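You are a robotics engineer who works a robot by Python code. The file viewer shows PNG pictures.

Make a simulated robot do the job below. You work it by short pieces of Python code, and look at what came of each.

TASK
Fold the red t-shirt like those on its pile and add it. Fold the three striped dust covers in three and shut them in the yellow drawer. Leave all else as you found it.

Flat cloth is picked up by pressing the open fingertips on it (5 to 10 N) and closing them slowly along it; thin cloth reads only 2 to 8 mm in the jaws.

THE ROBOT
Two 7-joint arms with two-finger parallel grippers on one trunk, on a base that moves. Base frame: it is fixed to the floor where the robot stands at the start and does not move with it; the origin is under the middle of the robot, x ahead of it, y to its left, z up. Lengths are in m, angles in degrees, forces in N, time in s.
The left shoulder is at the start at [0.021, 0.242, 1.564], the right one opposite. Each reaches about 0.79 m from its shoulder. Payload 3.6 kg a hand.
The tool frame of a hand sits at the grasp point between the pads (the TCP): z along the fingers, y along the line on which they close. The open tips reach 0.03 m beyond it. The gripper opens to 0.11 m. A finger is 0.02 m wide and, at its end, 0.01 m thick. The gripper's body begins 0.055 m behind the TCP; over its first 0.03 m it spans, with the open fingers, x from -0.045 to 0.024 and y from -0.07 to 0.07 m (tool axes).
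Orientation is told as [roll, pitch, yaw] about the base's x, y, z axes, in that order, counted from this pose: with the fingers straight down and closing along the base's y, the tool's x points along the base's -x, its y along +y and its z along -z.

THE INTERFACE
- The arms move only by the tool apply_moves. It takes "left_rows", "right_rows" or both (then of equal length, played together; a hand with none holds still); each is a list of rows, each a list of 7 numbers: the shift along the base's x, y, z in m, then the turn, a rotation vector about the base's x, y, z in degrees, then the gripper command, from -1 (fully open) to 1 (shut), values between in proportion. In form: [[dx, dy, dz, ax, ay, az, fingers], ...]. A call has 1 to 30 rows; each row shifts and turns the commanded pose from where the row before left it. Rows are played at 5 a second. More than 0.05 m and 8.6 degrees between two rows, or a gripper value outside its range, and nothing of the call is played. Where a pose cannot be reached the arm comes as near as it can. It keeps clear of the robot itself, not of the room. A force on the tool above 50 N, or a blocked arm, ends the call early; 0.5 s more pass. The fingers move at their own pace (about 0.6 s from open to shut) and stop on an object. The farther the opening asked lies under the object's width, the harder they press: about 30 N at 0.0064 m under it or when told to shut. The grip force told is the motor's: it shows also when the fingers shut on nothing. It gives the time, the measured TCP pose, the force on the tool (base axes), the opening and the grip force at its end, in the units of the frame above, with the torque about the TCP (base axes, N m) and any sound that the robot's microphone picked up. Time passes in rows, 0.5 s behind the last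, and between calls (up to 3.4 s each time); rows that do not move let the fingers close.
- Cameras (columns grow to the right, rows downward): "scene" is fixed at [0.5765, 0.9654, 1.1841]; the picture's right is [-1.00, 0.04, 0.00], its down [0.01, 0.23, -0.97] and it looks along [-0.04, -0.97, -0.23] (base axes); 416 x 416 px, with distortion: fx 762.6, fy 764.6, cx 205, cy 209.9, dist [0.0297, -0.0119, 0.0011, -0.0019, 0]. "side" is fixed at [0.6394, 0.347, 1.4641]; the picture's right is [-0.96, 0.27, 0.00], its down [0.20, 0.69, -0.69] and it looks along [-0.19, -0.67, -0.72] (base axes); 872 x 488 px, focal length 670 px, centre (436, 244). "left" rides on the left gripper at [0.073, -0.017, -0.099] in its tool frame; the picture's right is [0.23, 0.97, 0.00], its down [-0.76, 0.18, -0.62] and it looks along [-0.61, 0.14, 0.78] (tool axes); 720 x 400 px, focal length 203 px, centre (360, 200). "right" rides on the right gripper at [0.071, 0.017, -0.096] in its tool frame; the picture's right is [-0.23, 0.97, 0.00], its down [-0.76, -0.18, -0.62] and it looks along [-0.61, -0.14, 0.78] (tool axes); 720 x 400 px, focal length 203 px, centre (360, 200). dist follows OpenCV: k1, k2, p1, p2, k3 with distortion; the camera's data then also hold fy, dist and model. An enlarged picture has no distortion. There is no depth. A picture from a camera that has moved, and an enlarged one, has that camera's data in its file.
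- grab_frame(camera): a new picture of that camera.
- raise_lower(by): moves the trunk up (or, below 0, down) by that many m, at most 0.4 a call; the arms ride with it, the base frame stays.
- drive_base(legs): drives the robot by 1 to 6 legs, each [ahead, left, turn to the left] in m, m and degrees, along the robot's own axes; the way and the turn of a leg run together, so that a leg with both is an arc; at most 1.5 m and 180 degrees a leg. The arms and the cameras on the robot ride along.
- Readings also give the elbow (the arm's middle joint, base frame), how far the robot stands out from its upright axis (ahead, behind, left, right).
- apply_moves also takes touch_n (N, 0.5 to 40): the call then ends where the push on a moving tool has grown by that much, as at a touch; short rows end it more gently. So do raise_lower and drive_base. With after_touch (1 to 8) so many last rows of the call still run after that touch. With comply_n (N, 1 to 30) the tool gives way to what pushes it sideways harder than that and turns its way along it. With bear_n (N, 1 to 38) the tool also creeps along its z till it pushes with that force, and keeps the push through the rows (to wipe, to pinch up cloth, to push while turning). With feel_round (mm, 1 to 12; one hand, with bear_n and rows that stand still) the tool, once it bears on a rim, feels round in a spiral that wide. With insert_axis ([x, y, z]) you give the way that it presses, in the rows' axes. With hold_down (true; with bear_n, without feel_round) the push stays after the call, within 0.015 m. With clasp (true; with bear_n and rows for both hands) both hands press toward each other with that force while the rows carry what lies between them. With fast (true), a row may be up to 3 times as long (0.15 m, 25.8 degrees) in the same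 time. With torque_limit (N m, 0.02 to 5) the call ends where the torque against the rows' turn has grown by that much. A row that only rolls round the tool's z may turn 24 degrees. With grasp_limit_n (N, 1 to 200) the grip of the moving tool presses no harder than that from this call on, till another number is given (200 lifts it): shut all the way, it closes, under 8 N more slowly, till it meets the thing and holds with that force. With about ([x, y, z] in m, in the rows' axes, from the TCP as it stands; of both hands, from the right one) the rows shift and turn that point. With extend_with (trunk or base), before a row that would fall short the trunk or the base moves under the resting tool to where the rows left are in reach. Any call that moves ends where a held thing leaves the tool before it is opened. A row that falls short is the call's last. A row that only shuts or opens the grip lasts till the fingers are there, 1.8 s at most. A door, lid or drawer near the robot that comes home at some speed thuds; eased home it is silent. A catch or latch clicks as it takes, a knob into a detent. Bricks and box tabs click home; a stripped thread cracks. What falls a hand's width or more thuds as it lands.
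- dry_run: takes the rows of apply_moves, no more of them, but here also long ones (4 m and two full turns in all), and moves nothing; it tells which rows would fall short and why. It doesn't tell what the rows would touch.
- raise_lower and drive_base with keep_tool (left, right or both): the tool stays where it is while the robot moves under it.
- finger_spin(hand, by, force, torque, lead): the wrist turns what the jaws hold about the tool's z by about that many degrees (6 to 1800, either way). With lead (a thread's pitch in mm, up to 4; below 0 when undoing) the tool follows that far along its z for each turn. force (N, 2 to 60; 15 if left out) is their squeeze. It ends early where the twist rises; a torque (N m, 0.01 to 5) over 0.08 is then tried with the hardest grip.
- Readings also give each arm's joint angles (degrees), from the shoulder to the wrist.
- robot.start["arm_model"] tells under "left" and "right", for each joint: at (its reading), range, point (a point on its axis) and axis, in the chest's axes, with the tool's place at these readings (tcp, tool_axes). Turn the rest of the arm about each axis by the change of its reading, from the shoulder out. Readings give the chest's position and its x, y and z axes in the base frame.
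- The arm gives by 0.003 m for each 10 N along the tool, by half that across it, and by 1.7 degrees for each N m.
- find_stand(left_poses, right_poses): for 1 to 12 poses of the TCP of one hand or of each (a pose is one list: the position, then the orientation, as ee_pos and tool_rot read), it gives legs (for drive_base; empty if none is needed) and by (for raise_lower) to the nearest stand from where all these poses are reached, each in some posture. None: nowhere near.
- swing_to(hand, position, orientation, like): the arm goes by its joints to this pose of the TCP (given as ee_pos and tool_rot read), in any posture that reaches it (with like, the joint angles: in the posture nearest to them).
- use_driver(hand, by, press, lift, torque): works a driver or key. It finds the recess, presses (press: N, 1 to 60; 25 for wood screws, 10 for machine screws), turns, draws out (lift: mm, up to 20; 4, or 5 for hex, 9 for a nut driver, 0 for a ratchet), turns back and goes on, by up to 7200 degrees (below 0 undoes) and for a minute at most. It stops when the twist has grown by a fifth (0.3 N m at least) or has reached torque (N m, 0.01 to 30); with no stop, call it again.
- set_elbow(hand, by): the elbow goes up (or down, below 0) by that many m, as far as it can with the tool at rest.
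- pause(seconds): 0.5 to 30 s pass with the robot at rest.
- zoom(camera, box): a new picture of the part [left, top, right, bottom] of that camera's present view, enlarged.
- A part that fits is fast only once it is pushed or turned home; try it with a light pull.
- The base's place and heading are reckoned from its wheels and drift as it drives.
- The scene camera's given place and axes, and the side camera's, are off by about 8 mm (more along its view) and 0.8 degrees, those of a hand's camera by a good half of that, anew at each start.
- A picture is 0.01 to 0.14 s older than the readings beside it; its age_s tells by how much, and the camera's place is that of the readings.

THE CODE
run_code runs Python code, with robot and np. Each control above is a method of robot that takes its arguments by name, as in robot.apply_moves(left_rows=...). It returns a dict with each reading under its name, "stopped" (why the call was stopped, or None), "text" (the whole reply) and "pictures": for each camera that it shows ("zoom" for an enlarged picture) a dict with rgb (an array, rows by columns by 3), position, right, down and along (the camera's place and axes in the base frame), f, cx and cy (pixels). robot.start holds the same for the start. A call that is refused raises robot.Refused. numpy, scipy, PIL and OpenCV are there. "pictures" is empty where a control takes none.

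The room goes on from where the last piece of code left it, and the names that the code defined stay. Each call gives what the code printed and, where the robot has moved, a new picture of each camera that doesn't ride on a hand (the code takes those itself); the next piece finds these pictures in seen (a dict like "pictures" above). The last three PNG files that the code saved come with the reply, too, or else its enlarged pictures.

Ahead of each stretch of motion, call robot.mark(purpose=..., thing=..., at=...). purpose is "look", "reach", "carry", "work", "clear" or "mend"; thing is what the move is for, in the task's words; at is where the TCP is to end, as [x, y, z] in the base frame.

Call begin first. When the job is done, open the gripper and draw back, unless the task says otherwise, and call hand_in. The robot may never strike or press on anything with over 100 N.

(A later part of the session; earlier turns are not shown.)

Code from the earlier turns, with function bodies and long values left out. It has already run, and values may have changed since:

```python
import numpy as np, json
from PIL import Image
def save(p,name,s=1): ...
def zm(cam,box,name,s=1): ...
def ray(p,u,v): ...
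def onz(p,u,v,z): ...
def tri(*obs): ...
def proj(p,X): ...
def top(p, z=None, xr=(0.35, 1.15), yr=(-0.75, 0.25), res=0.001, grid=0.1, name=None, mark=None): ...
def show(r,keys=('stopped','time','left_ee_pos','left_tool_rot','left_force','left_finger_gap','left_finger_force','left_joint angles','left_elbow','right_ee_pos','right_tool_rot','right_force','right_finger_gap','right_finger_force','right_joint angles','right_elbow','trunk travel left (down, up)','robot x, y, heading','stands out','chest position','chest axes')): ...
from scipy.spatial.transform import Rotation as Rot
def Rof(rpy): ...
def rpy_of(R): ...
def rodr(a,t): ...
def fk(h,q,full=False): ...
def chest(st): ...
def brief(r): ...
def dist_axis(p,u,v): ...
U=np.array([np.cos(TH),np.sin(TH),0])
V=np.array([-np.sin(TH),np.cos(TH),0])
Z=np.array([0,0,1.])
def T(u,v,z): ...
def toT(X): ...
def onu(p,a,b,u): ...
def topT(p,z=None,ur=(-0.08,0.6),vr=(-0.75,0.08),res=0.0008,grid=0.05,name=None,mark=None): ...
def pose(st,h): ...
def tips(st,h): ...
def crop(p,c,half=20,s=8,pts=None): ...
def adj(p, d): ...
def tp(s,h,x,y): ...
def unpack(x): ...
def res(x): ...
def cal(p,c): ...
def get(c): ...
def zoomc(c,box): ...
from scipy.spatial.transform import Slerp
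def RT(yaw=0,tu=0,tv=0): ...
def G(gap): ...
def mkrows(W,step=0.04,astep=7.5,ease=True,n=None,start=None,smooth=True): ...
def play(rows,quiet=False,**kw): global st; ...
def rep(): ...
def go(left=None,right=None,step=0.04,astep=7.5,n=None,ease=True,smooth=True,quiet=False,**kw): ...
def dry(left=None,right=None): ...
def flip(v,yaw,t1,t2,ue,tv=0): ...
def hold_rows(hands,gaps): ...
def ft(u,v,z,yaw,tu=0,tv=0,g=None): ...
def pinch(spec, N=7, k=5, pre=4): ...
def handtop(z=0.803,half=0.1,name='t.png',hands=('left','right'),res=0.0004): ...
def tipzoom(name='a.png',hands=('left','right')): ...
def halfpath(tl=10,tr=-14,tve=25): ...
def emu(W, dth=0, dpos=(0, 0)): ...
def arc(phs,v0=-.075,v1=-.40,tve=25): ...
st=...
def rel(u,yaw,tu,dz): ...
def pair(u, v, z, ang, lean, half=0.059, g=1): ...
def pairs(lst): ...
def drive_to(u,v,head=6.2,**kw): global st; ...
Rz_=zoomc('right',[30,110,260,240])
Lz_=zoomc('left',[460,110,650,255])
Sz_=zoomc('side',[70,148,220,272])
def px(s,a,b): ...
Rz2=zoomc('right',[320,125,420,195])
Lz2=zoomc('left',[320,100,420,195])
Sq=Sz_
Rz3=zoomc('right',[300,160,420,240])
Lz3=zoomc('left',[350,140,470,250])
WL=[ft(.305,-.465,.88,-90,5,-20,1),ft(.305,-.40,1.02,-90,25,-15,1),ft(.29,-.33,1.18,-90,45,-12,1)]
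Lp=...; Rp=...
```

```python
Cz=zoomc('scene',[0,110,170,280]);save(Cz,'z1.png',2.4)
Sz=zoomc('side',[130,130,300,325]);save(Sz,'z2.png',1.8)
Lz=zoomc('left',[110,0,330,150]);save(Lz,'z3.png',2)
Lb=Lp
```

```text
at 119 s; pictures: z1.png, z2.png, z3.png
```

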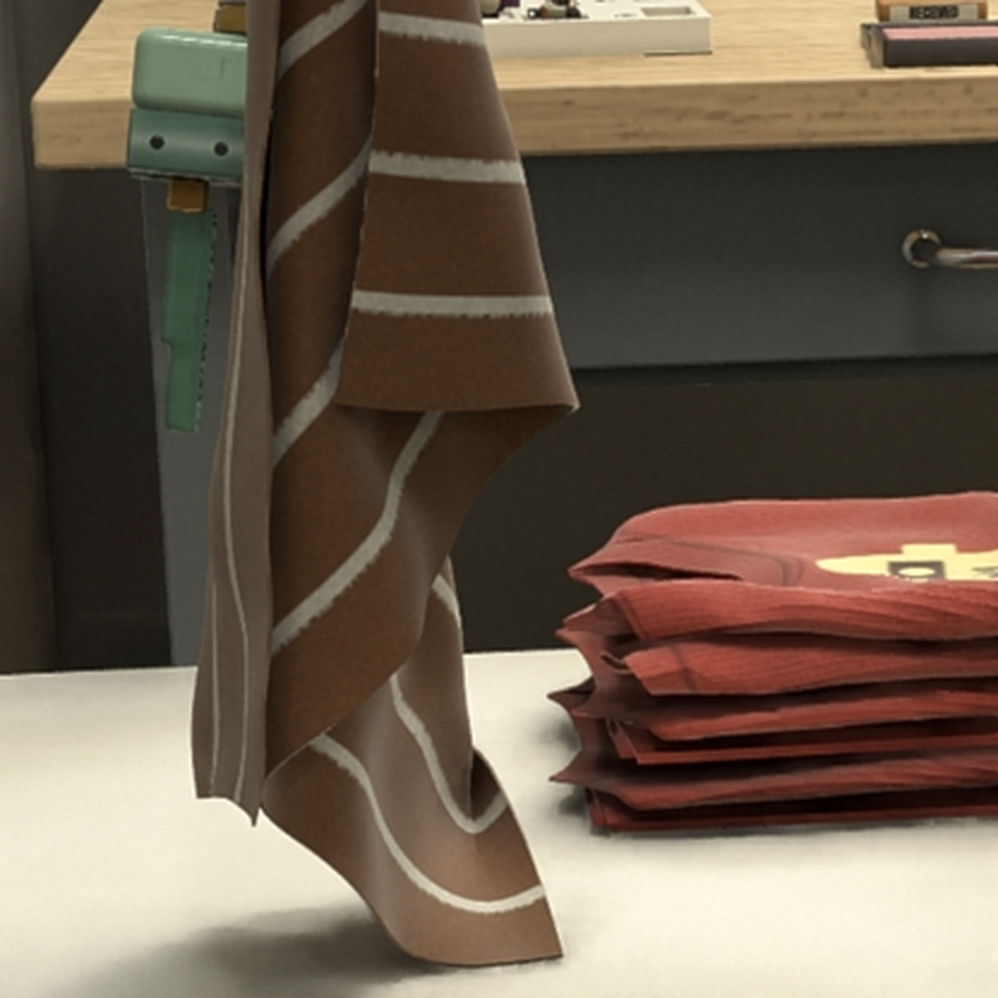

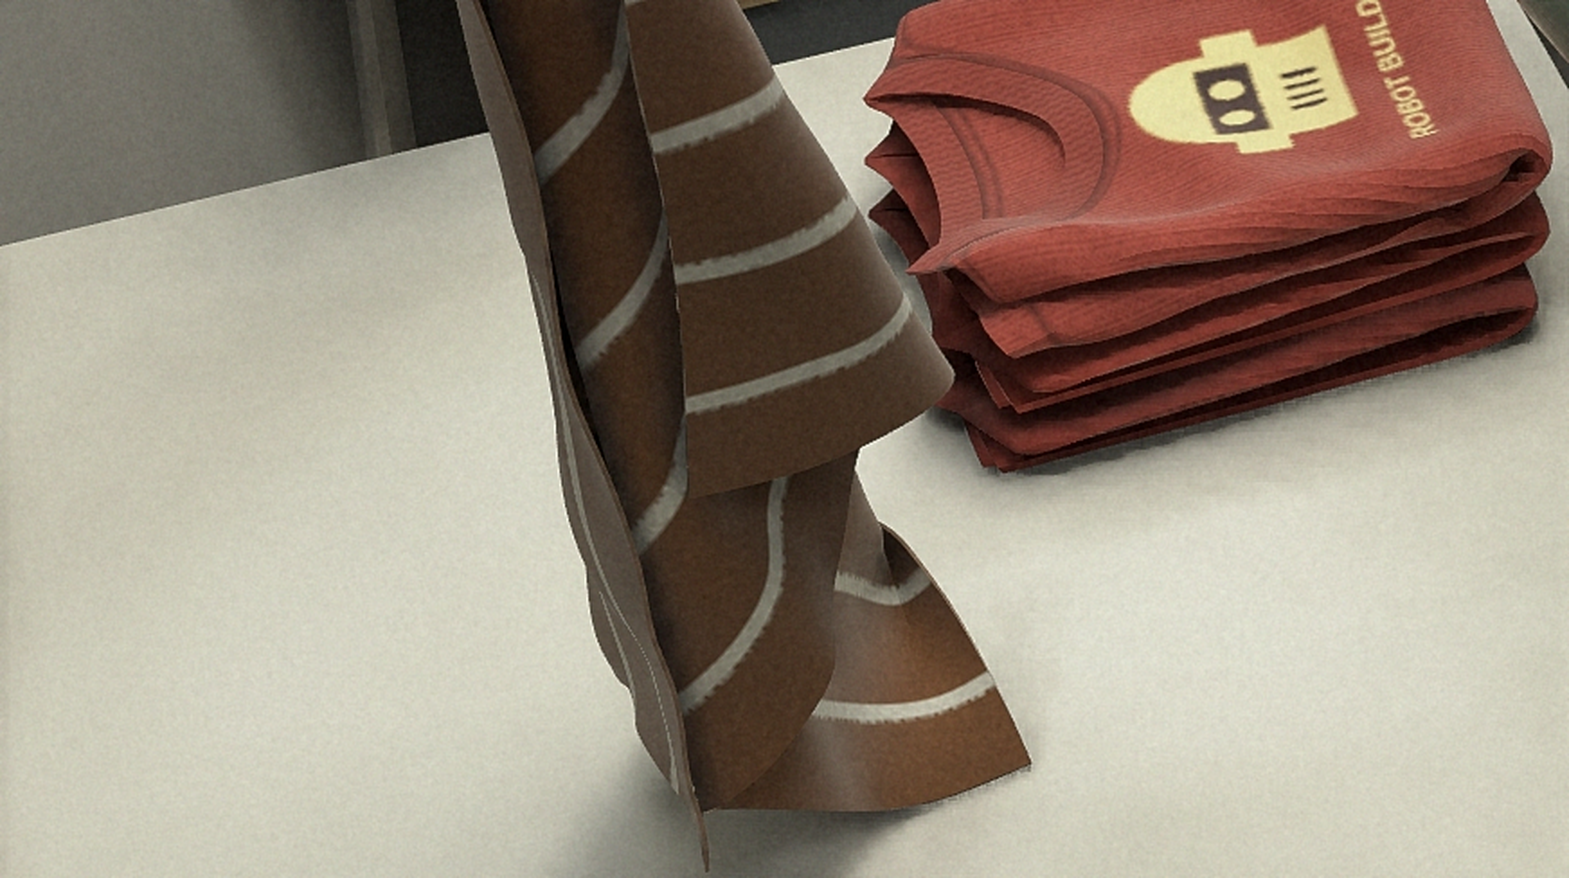

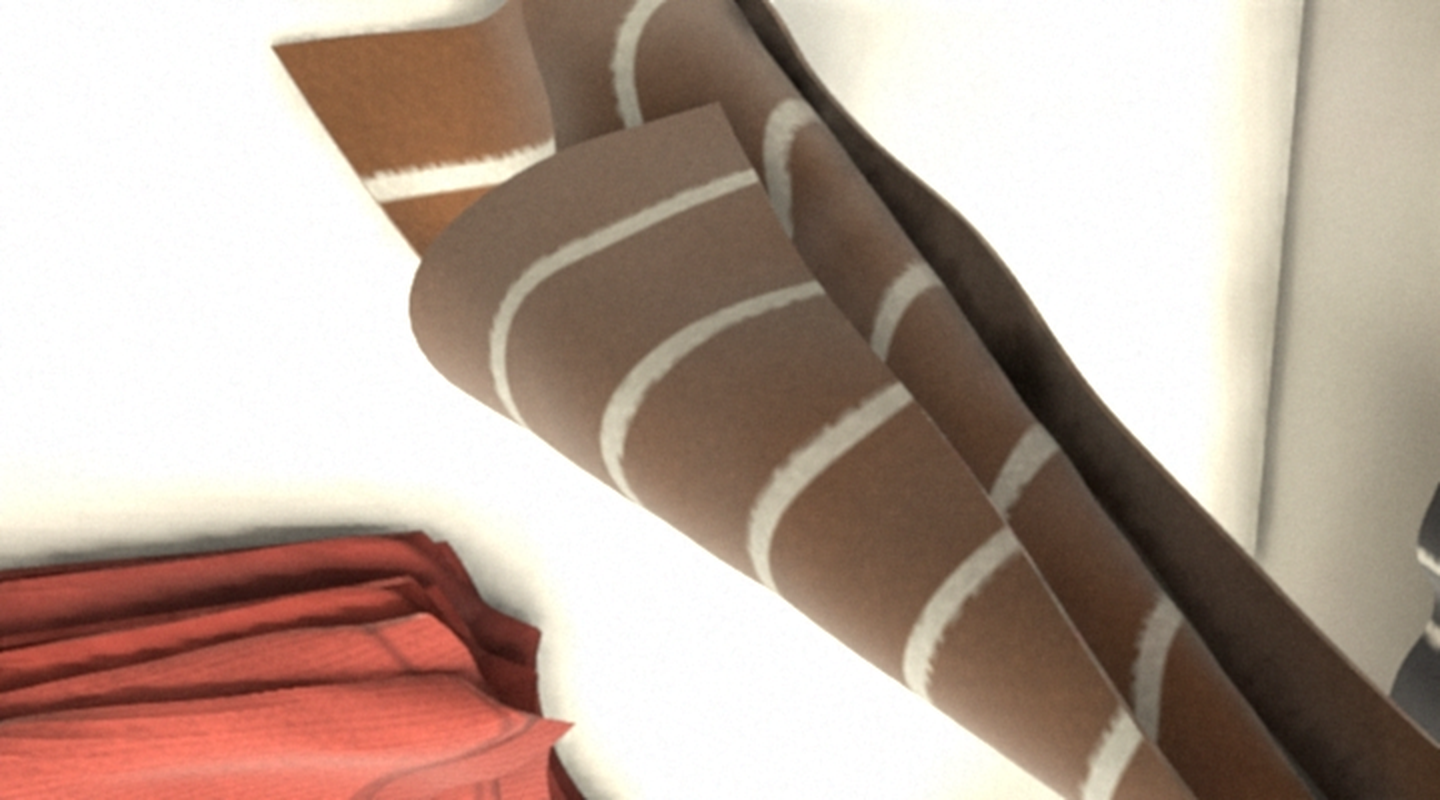

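```python
for n,obs in {'D':[(Cz,*px(2.4,337,403)),(Sz,*px(1.8,688,497)),(Lz,*px(2,718,102))],
 'bend':[(Cz,*px(2.4,578,405)),(Sz,*px(1.8,954,375)),(Lz,*px(2,410,300))],
 'C':[(Cz,*px(2.4,563,957)),(Sz,*px(1.8,1031,765)),(Lz,*px(2,273,46))],
 'B':[(Cz,*px(2.4,255,825)),(Sz,*px(1.8,707,872))],
 'crest':[(Cz,*px(2.4,272,645)),(Sz,*px(1.8,680,705))],
 'crest2':[(Cz,*px(2.4,273,455)),(Sz,*px(1.8,637,540))]}.items():
    X,e=tri(*obs);print(n,toT(X),e)
def Rfe(f,e):
    # f: finger direction, e: the tool's -x, both in table axes
    f=np.array(f,float);f/=np.linalg.norm(f);e=np.array(e,float);e-=f*(e@f);e/=np.linalg.norm(e)
    B=np.stack([U,V,Z],1);z=B@f;x=-(B@e);return np.stack([x,np.cross(z,x),z],1)
def ftR(u,v,z,R,g=None): return (T(u,v,z)-0.03*R[:,2],R,g)
for f,v in(((.8,.5,-.3),-.25),((.7,.65,-.3),-.2),((.9,.3,-.25),-.28)):
    print(f,v);dry([ftR(.30,v,1.26,Rfe(f,(0,0,-1)),1)])
```

```text
D [ 0.2924 -0.3148  0.9609] [0.0014, 0.0056, 0.0064]
bend [ 0.2313 -0.3469  0.9518] [0.0016, 0.003, 0.0023]
C [ 0.2404 -0.3532  0.7969] [0.0014, 0.0026, 0.0017]
B [ 0.3204 -0.2938  0.8574] [0.0027, 0.0027]
crest [ 0.3141 -0.3103  0.9004] [0.0021, 0.0021]
crest2 [ 0.3111 -0.3193  0.9483] [0.0013, 0.0013]
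(0.8, 0.5, -0.3) -0.25
every row is in reach
(0.7, 0.65, -0.3) -0.2
every row is in reach
(0.9, 0.3, -0.25) -0.28
every row is in reach
at 121 s; pictures: scene, side
```

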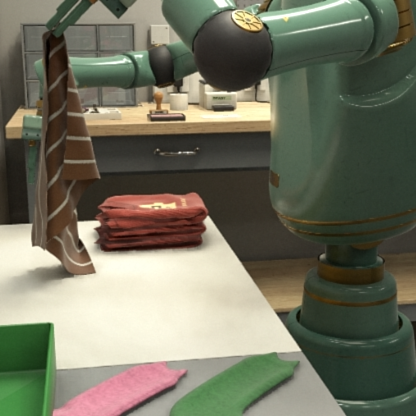

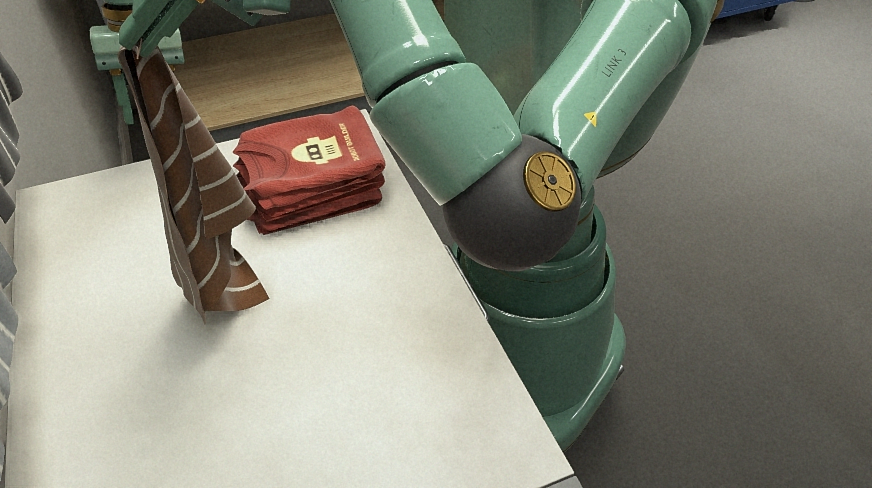

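```python
WL=[ftR(.30,-.23,1.26,Rfe((.7,.65,-.3),(0,0,-1)),1)]
robot.mark(purpose='carry',thing='brown striped dust cover',at=WL[-1][0].tolist())
go(left=WL,step=0.035,astep=8)
Cz=zoomc('scene',[0,0,200,280]);save(Cz,'z1.png',2.4)
Sz=zoomc('side',[60,60,330,400]);save(Sz,'z2.png',1.8)
Lp=get('left');save(Lp,'l.png',2)
```

```text
t=124.1 stopped=None
 L pos=[0.7294, -0.1217, 1.2689] rot=[-1.2, 72.3, -131.9] F=[0.0, 0.8, -0.6] gap=0.0024 gf=23.2 q=[138.0, 32.6, -110.8, 116.7, 114.3, -146.0, -11.3] elbow=[0.4808, -0.003, 1.3689]
 R pos=[0.823, -0.5469, 0.9137] rot=[-8.1, -11.8, 98.0] F=[0.7, -0.2, 0.1] gap=0.0505 gf=0.0 q=[73.8, 37.9, -71.4, 85.3, 102.0, -92.8, -19.3] elbow=[0.5971, -0.7939, 1.099]
 base=[0.2402, -0.4196, 6.4] chest=[0.2886, -0.4146, 1.2006] cx=[0.9844, 0.1116, -0.1361] trunk=[-0.314, 0.45] out=[0.61, 0.3, 0.46, 0.49]
  !! left joints allow a turn about the tool's z of: [170.0, -200.0]
 T: L [ 0.2792 -0.2483  1.2689] R [ 0.3263 -0.6811  0.9137]
at 125 s; pictures: scene, side, z1.png, z2.png, l.png
```

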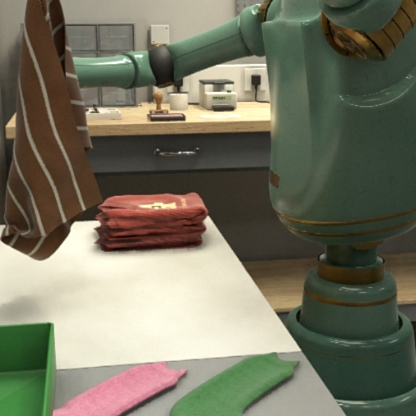

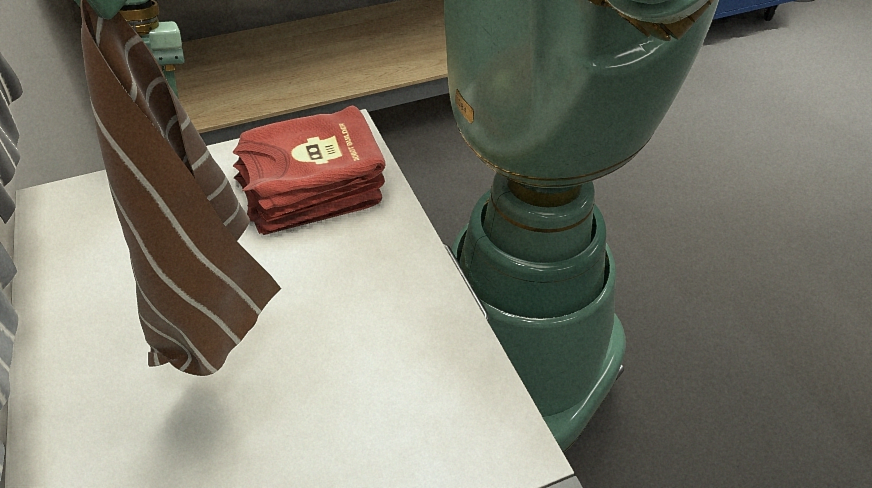

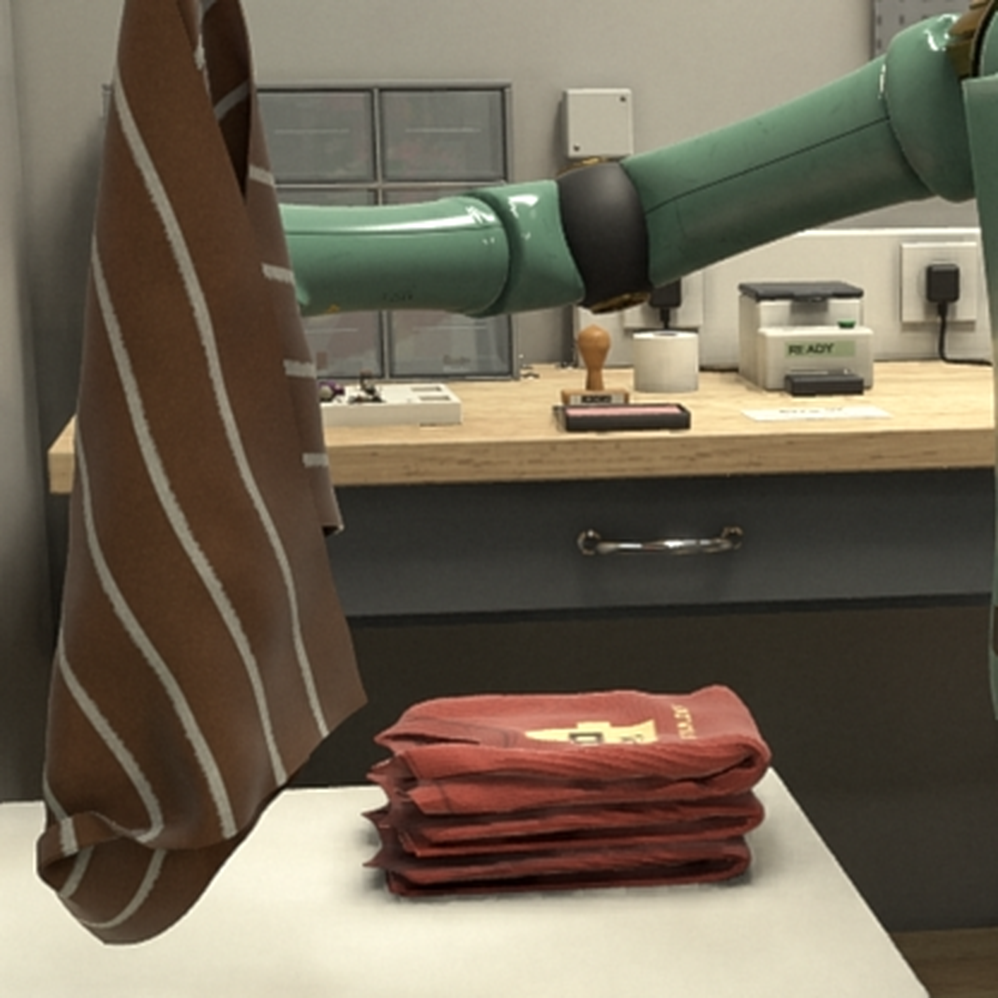

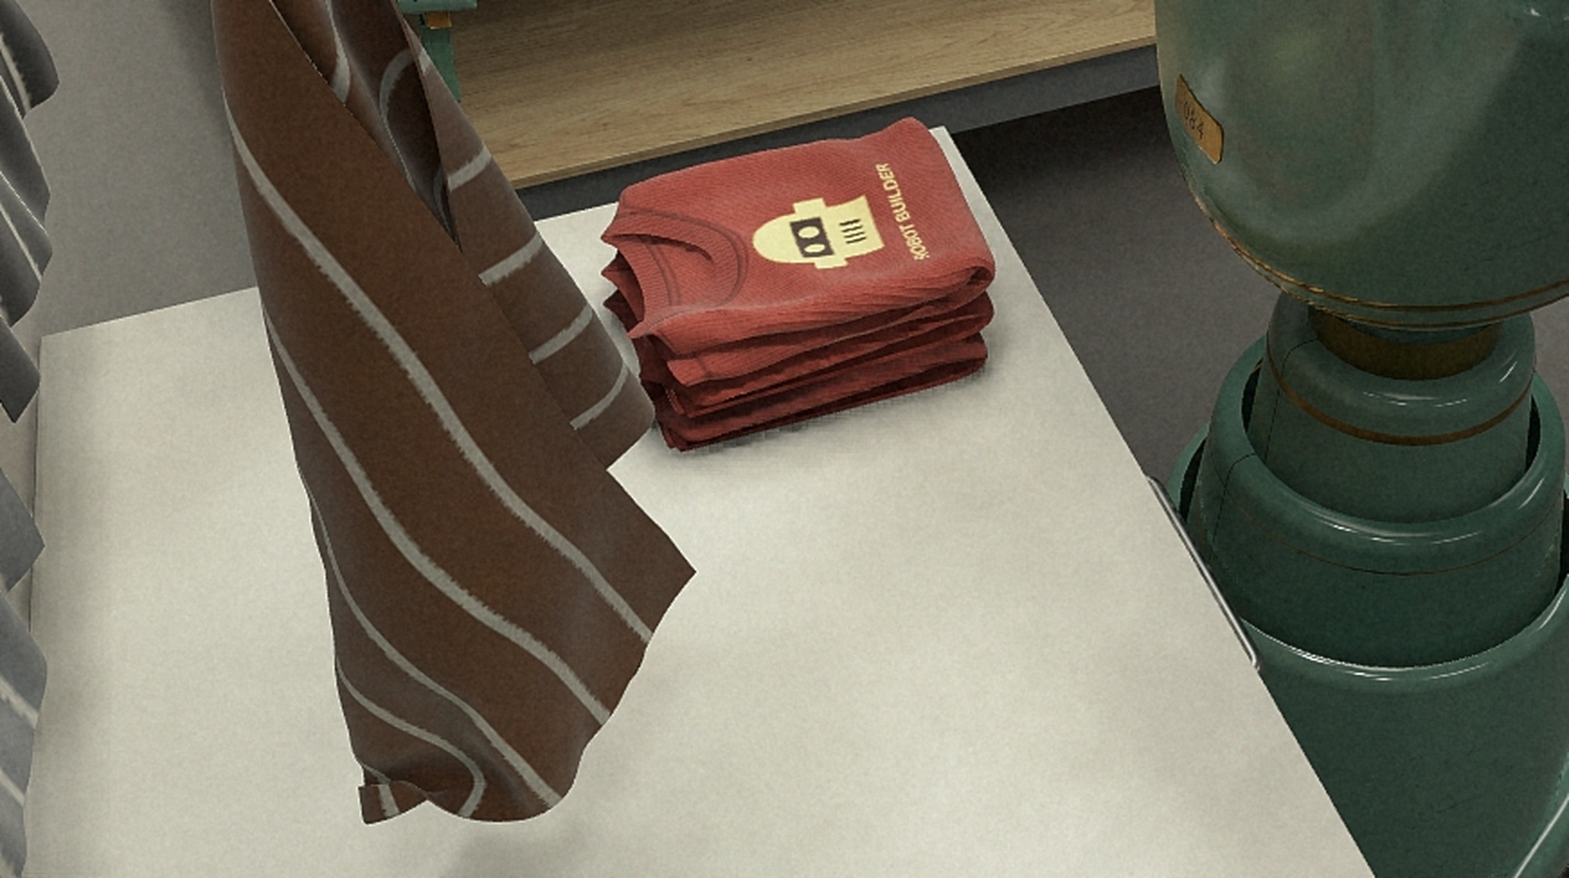

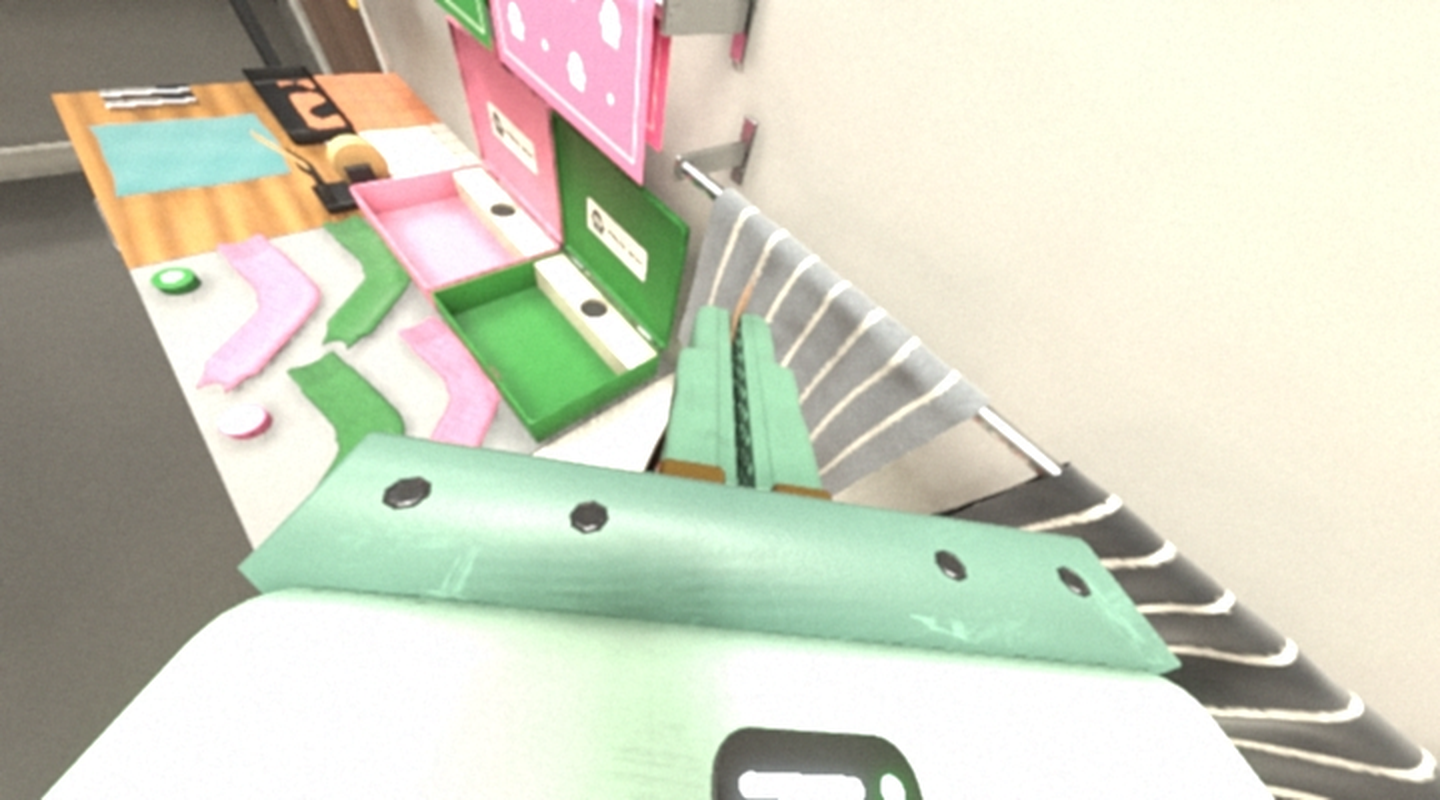

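```python
Cz=zoomc('scene',[0,0,200,280]);save(Cz,'z1.png',2.4)
Sz=zoomc('side',[60,60,330,400]);save(Sz,'z2.png',1.8)
St=zoomc('side',[60,0,230,130]);save(St,'z3.png',1.5)
Lc=Lp
for n,obs in {'B':[(Cz,*px(2.4,367,700)),(Sz,*px(1.8,696,571))],
 's1':[(Cz,*px(2.4,324,733)),(Sz,*px(1.8,650,637))],
 's2':[(Cz,*px(2.4,283,781)),(Sz,*px(1.8,607,720))],
 'bend':[(Cz,*px(2.4,342,528)),(Sz,*px(1.8,654,420))],
 }.items():
    X,e=tri(*obs);print(n,toT(X),e)
```

```text
B [ 0.238  -0.2426  0.9485] [0.0011, 0.0011]
s1 [ 0.2583 -0.2242  0.9399] [0.0018, 0.0018]
s2 [ 0.2779 -0.2018  0.927 ] [0.0053, 0.0053]
bend [ 0.2414 -0.259   1.0156] [0.0049, 0.0049]
at 129 s; pictures: z1.png, z2.png, z3.png
```

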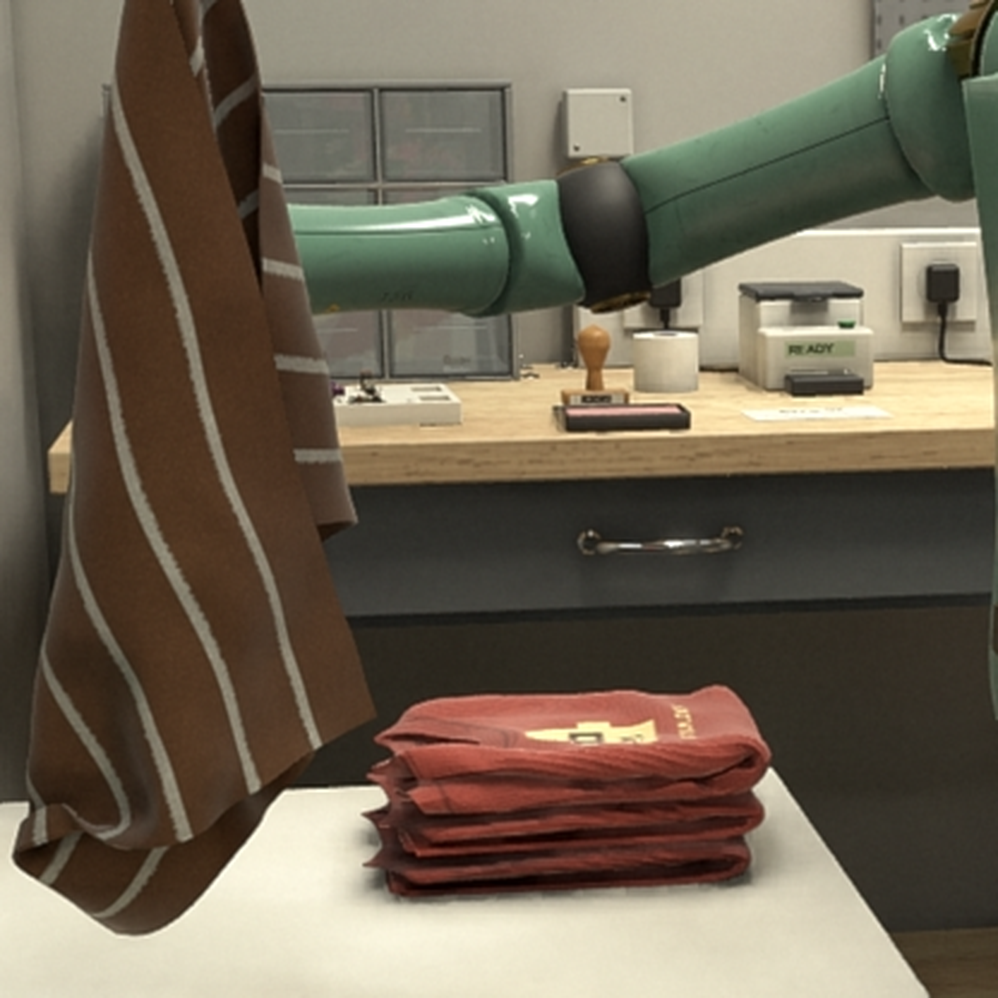

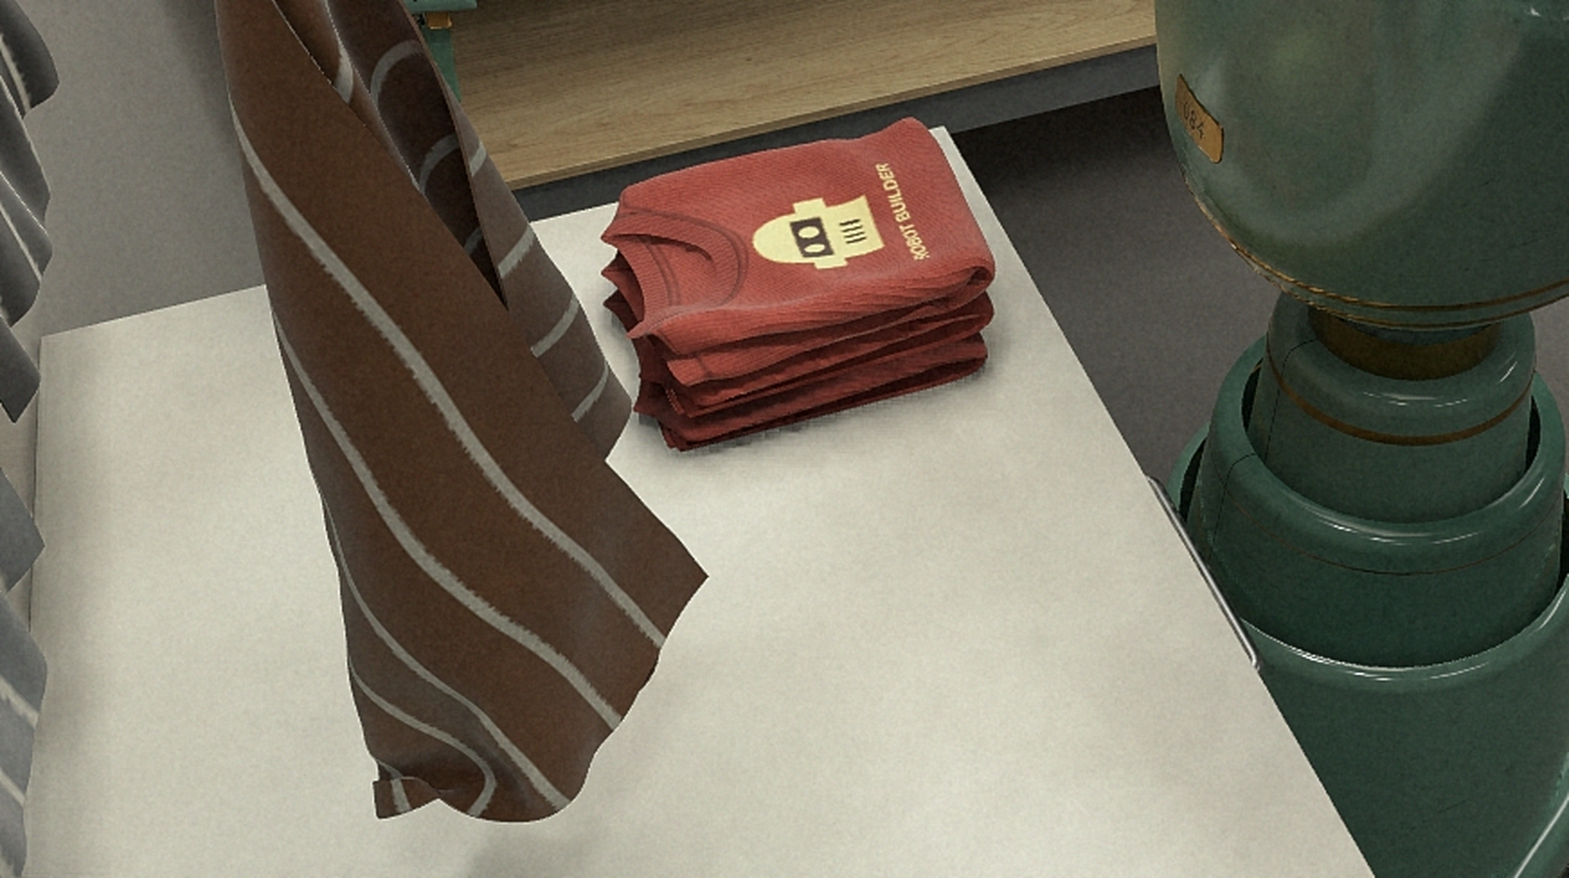

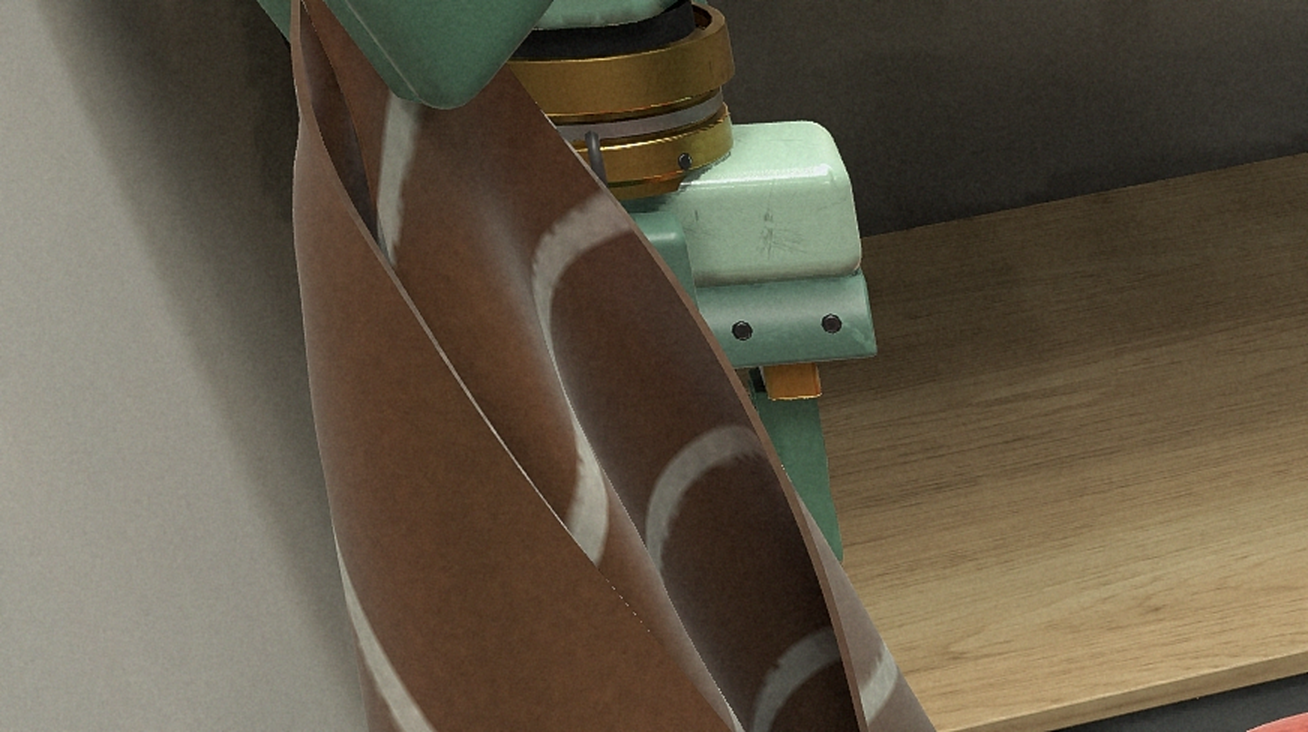

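```python
fB=(.72,.66,-.2);RB=Rfe(fB,(0,0,1))
Rm=Slerp([0,1],Rot.from_matrix([pose(st,'right')[1],RB]))
WR=[ftR(.30,-.58,.96,Rm(.3).as_matrix(),G(.05)),ftR(.23,-.42,.99,Rm(.75).as_matrix()),ftR(.195,-.285,.975,RB,G(.05))]
if 'every row' in dry(right=WR):
    robot.mark(purpose='reach',thing='brown striped dust cover',at=T(.23,-.25,.96).tolist())
    go(right=WR,step=0.04,astep=8)
    Rp=get('right');save(Rp,'r.png',2)
    Cz=zoomc('scene',[20,100,200,280]);save(Cz,'z1.png',2.4)
    Sz=zoomc('side',[150,180,400,360]);save(Sz,'z2.png',1.8)
```

```text
every row is in reach
t=132.4 stopped=None
 L pos=[0.7298, -0.1228, 1.2691] rot=[-0.8, 72.3, -131.6] F=[0.1, 0.9, -0.6] gap=0.0024 gf=23.4 q=[137.9, 32.4, -110.7, 116.5, 114.3, -145.9, -11.3] elbow=[0.4821, -0.004, 1.369]
 R pos=[0.6294, -0.1891, 0.9809] rot=[0.7, -78.3, 47.9] F=[2.2, -1.5, -1.4] gap=0.0505 gf=0.0 q=[33.6, -1.8, -69.9, 106.2, -7.0, -60.5, 61.1] elbow=[0.4739, -0.5989, 0.922]
 base=[0.2401, -0.4196, 6.4] chest=[0.2884, -0.4147, 1.2006] cx=[0.9844, 0.1116, -0.136] trunk=[-0.314, 0.45] out=[0.55, 0.3, 0.46, 0.3]
  !! right joints allow a turn about the tool's z of: [30.0, -340.0]
 T: L [ 0.2795 -0.2494  1.2691] R [ 0.1725 -0.3045  0.9809]
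at 132 s; pictures: scene, side, r.png, z1.png, z2.png
```

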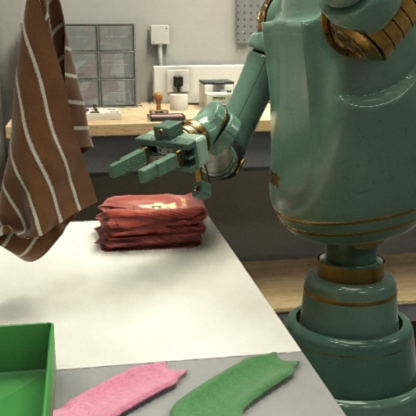

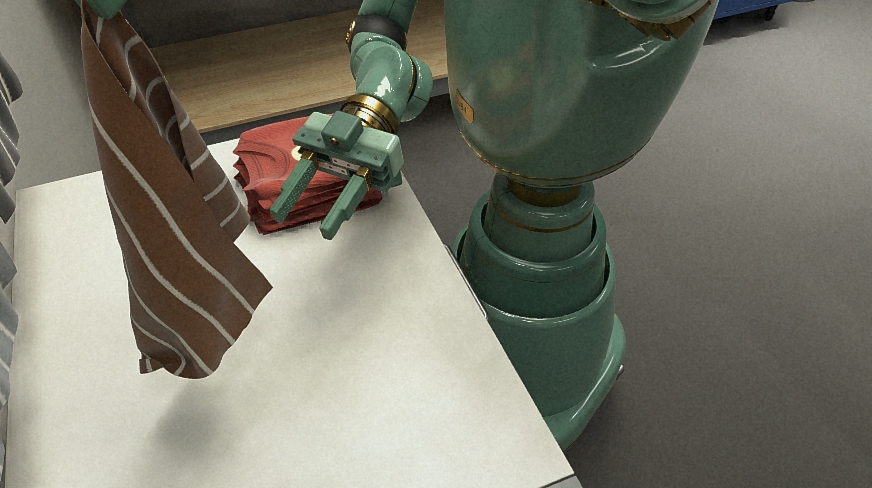

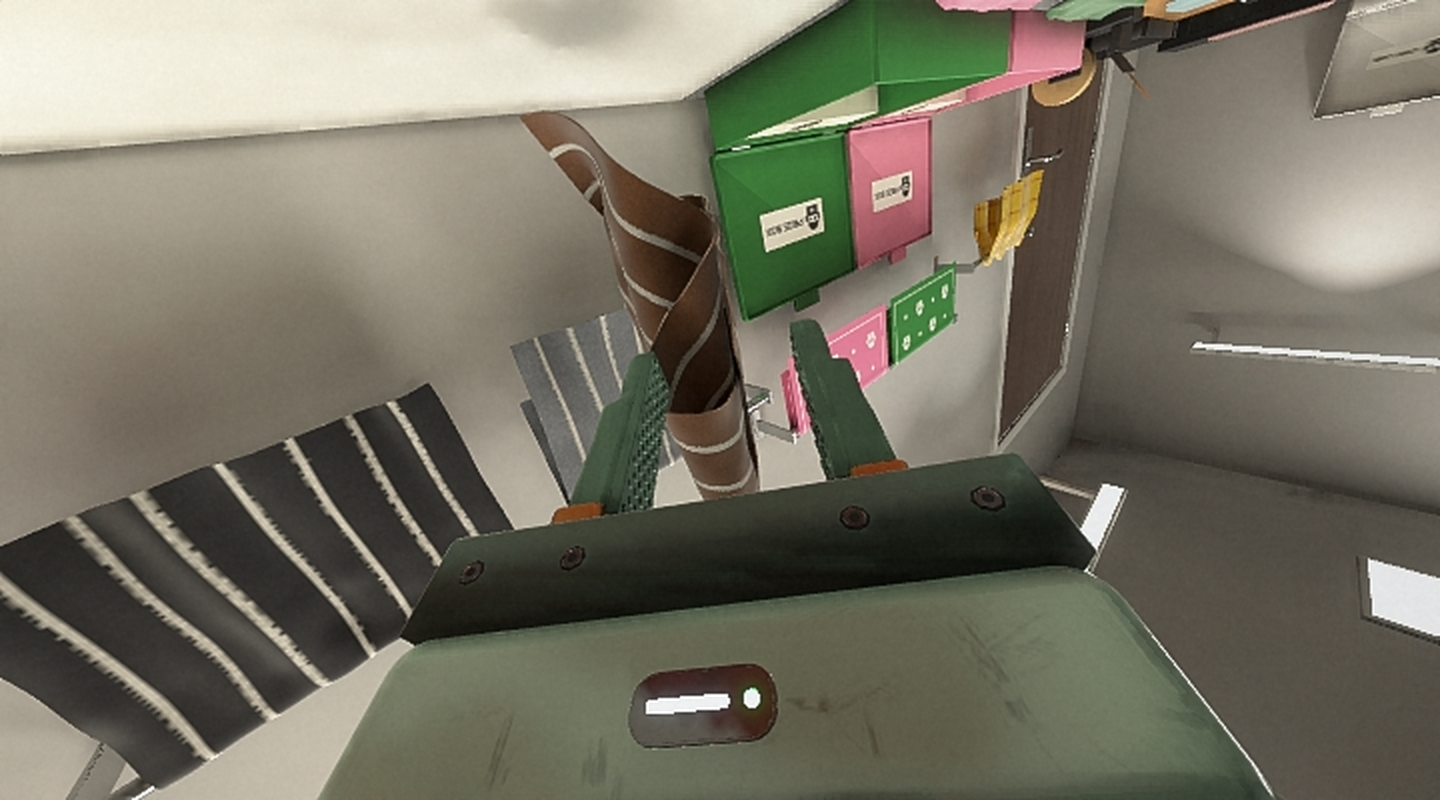

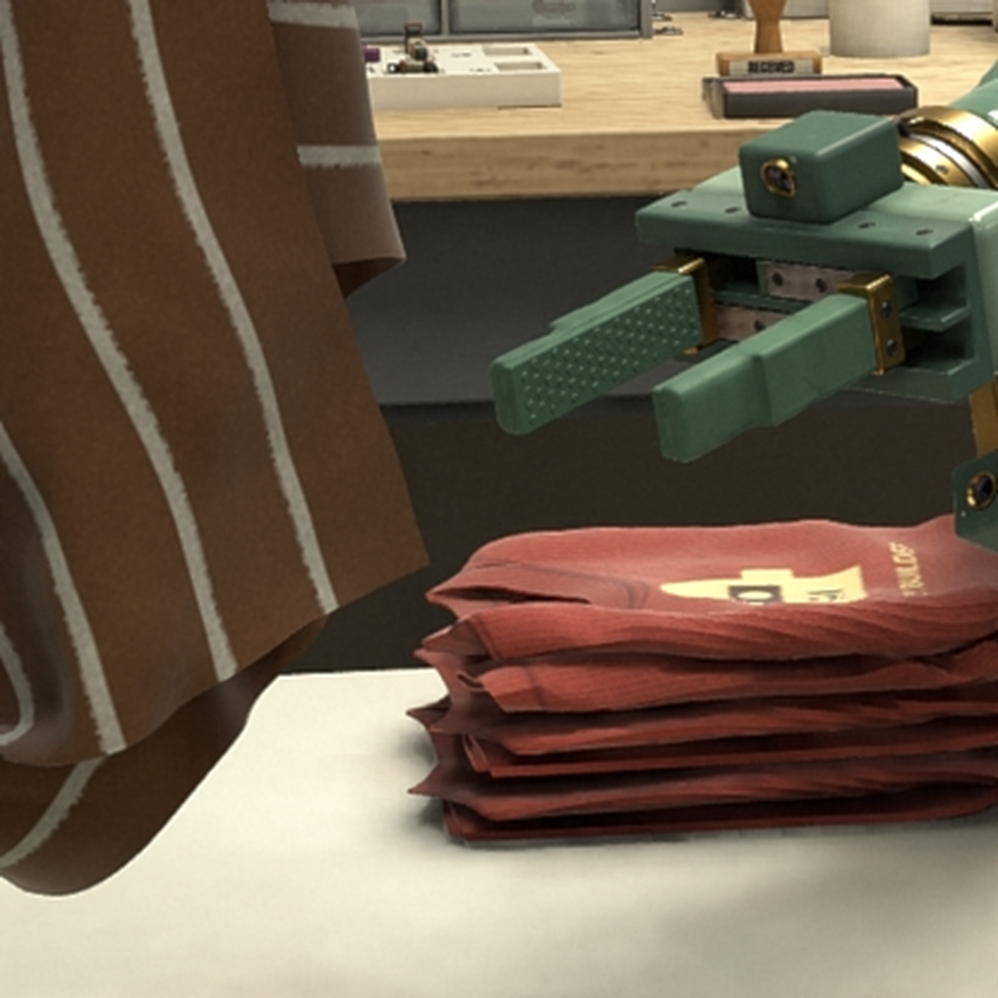

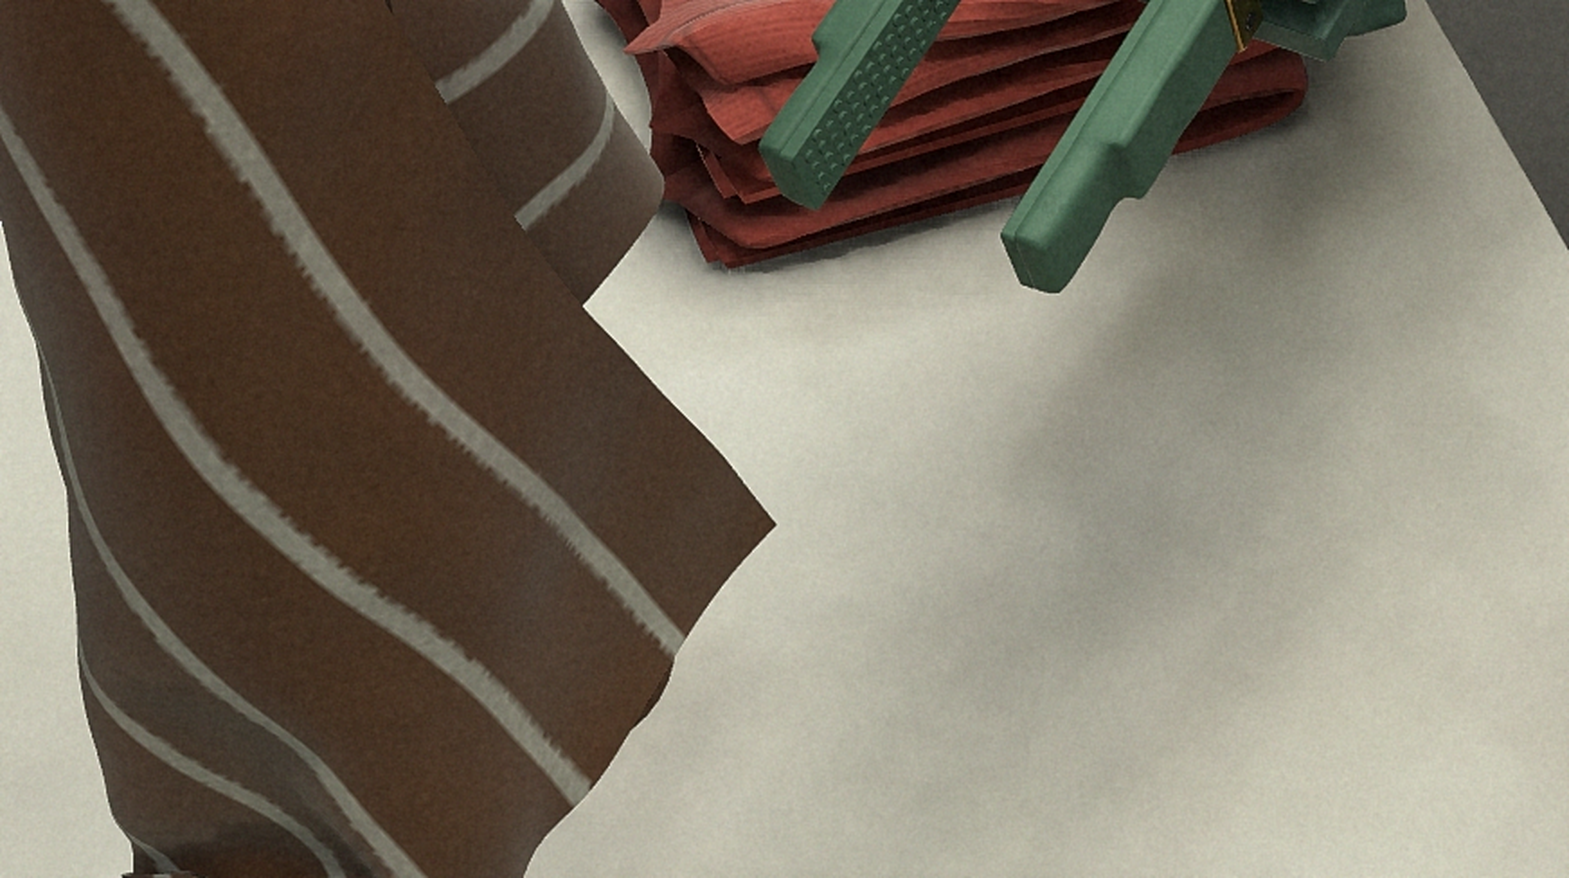

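```python
X,e=tri((Cz,*px(2.4,428,563)),(Sz,*px(1.8,776,524)));print('B',toT(X),e)
X1,e=tri((Cz,*px(2.4,331,612)),(Sz,*px(1.8,679,648)));print('s1',toT(X1),e)
Rd=Rp
st=robot.set_elbow(hand='right',by=0.13);rep()
Cz=zoomc('scene',[20,100,200,280]);save(Cz,'z1.png',2.4)
Sz=zoomc('side',[150,180,400,360]);save(Sz,'z2.png',1.8)
```

```text
B [ 0.2355 -0.239   0.9417] [0.0005, 0.0005]
s1 [ 0.2605 -0.2209  0.934 ] [0.0003, 0.0003]
t=134.0 stopped=None
 L pos=[0.7299, -0.1227, 1.2693] rot=[-0.7, 72.3, -131.5] F=[0.0, 0.7, -0.4] gap=0.0024 gf=23.2 q=[137.9, 32.4, -110.7, 116.5, 114.3, -146.0, -11.3] elbow=[0.4821, -0.004, 1.369]
 R pos=[0.6299, -0.1891, 0.9812] rot=[0.3, -78.5, 48.4] F=[2.3, -1.2, -1.5] gap=0.0505 gf=0.1 q=[69.9, 1.2, -101.2, 106.2, 3.5, -78.2, 109.8] elbow=[0.604, -0.6, 1.0469]
 base=[0.2402, -0.4196, 6.4] chest=[0.2886, -0.4146, 1.2007] cx=[0.9844, 0.1115, -0.1361] trunk=[-0.314, 0.45] out=[0.55, 0.3, 0.46, 0.3]
 T: L [ 0.2796 -0.2494  1.2693] R [ 0.173  -0.3046  0.9812]
at 134 s; pictures: scene, side, z1.png, z2.png
```

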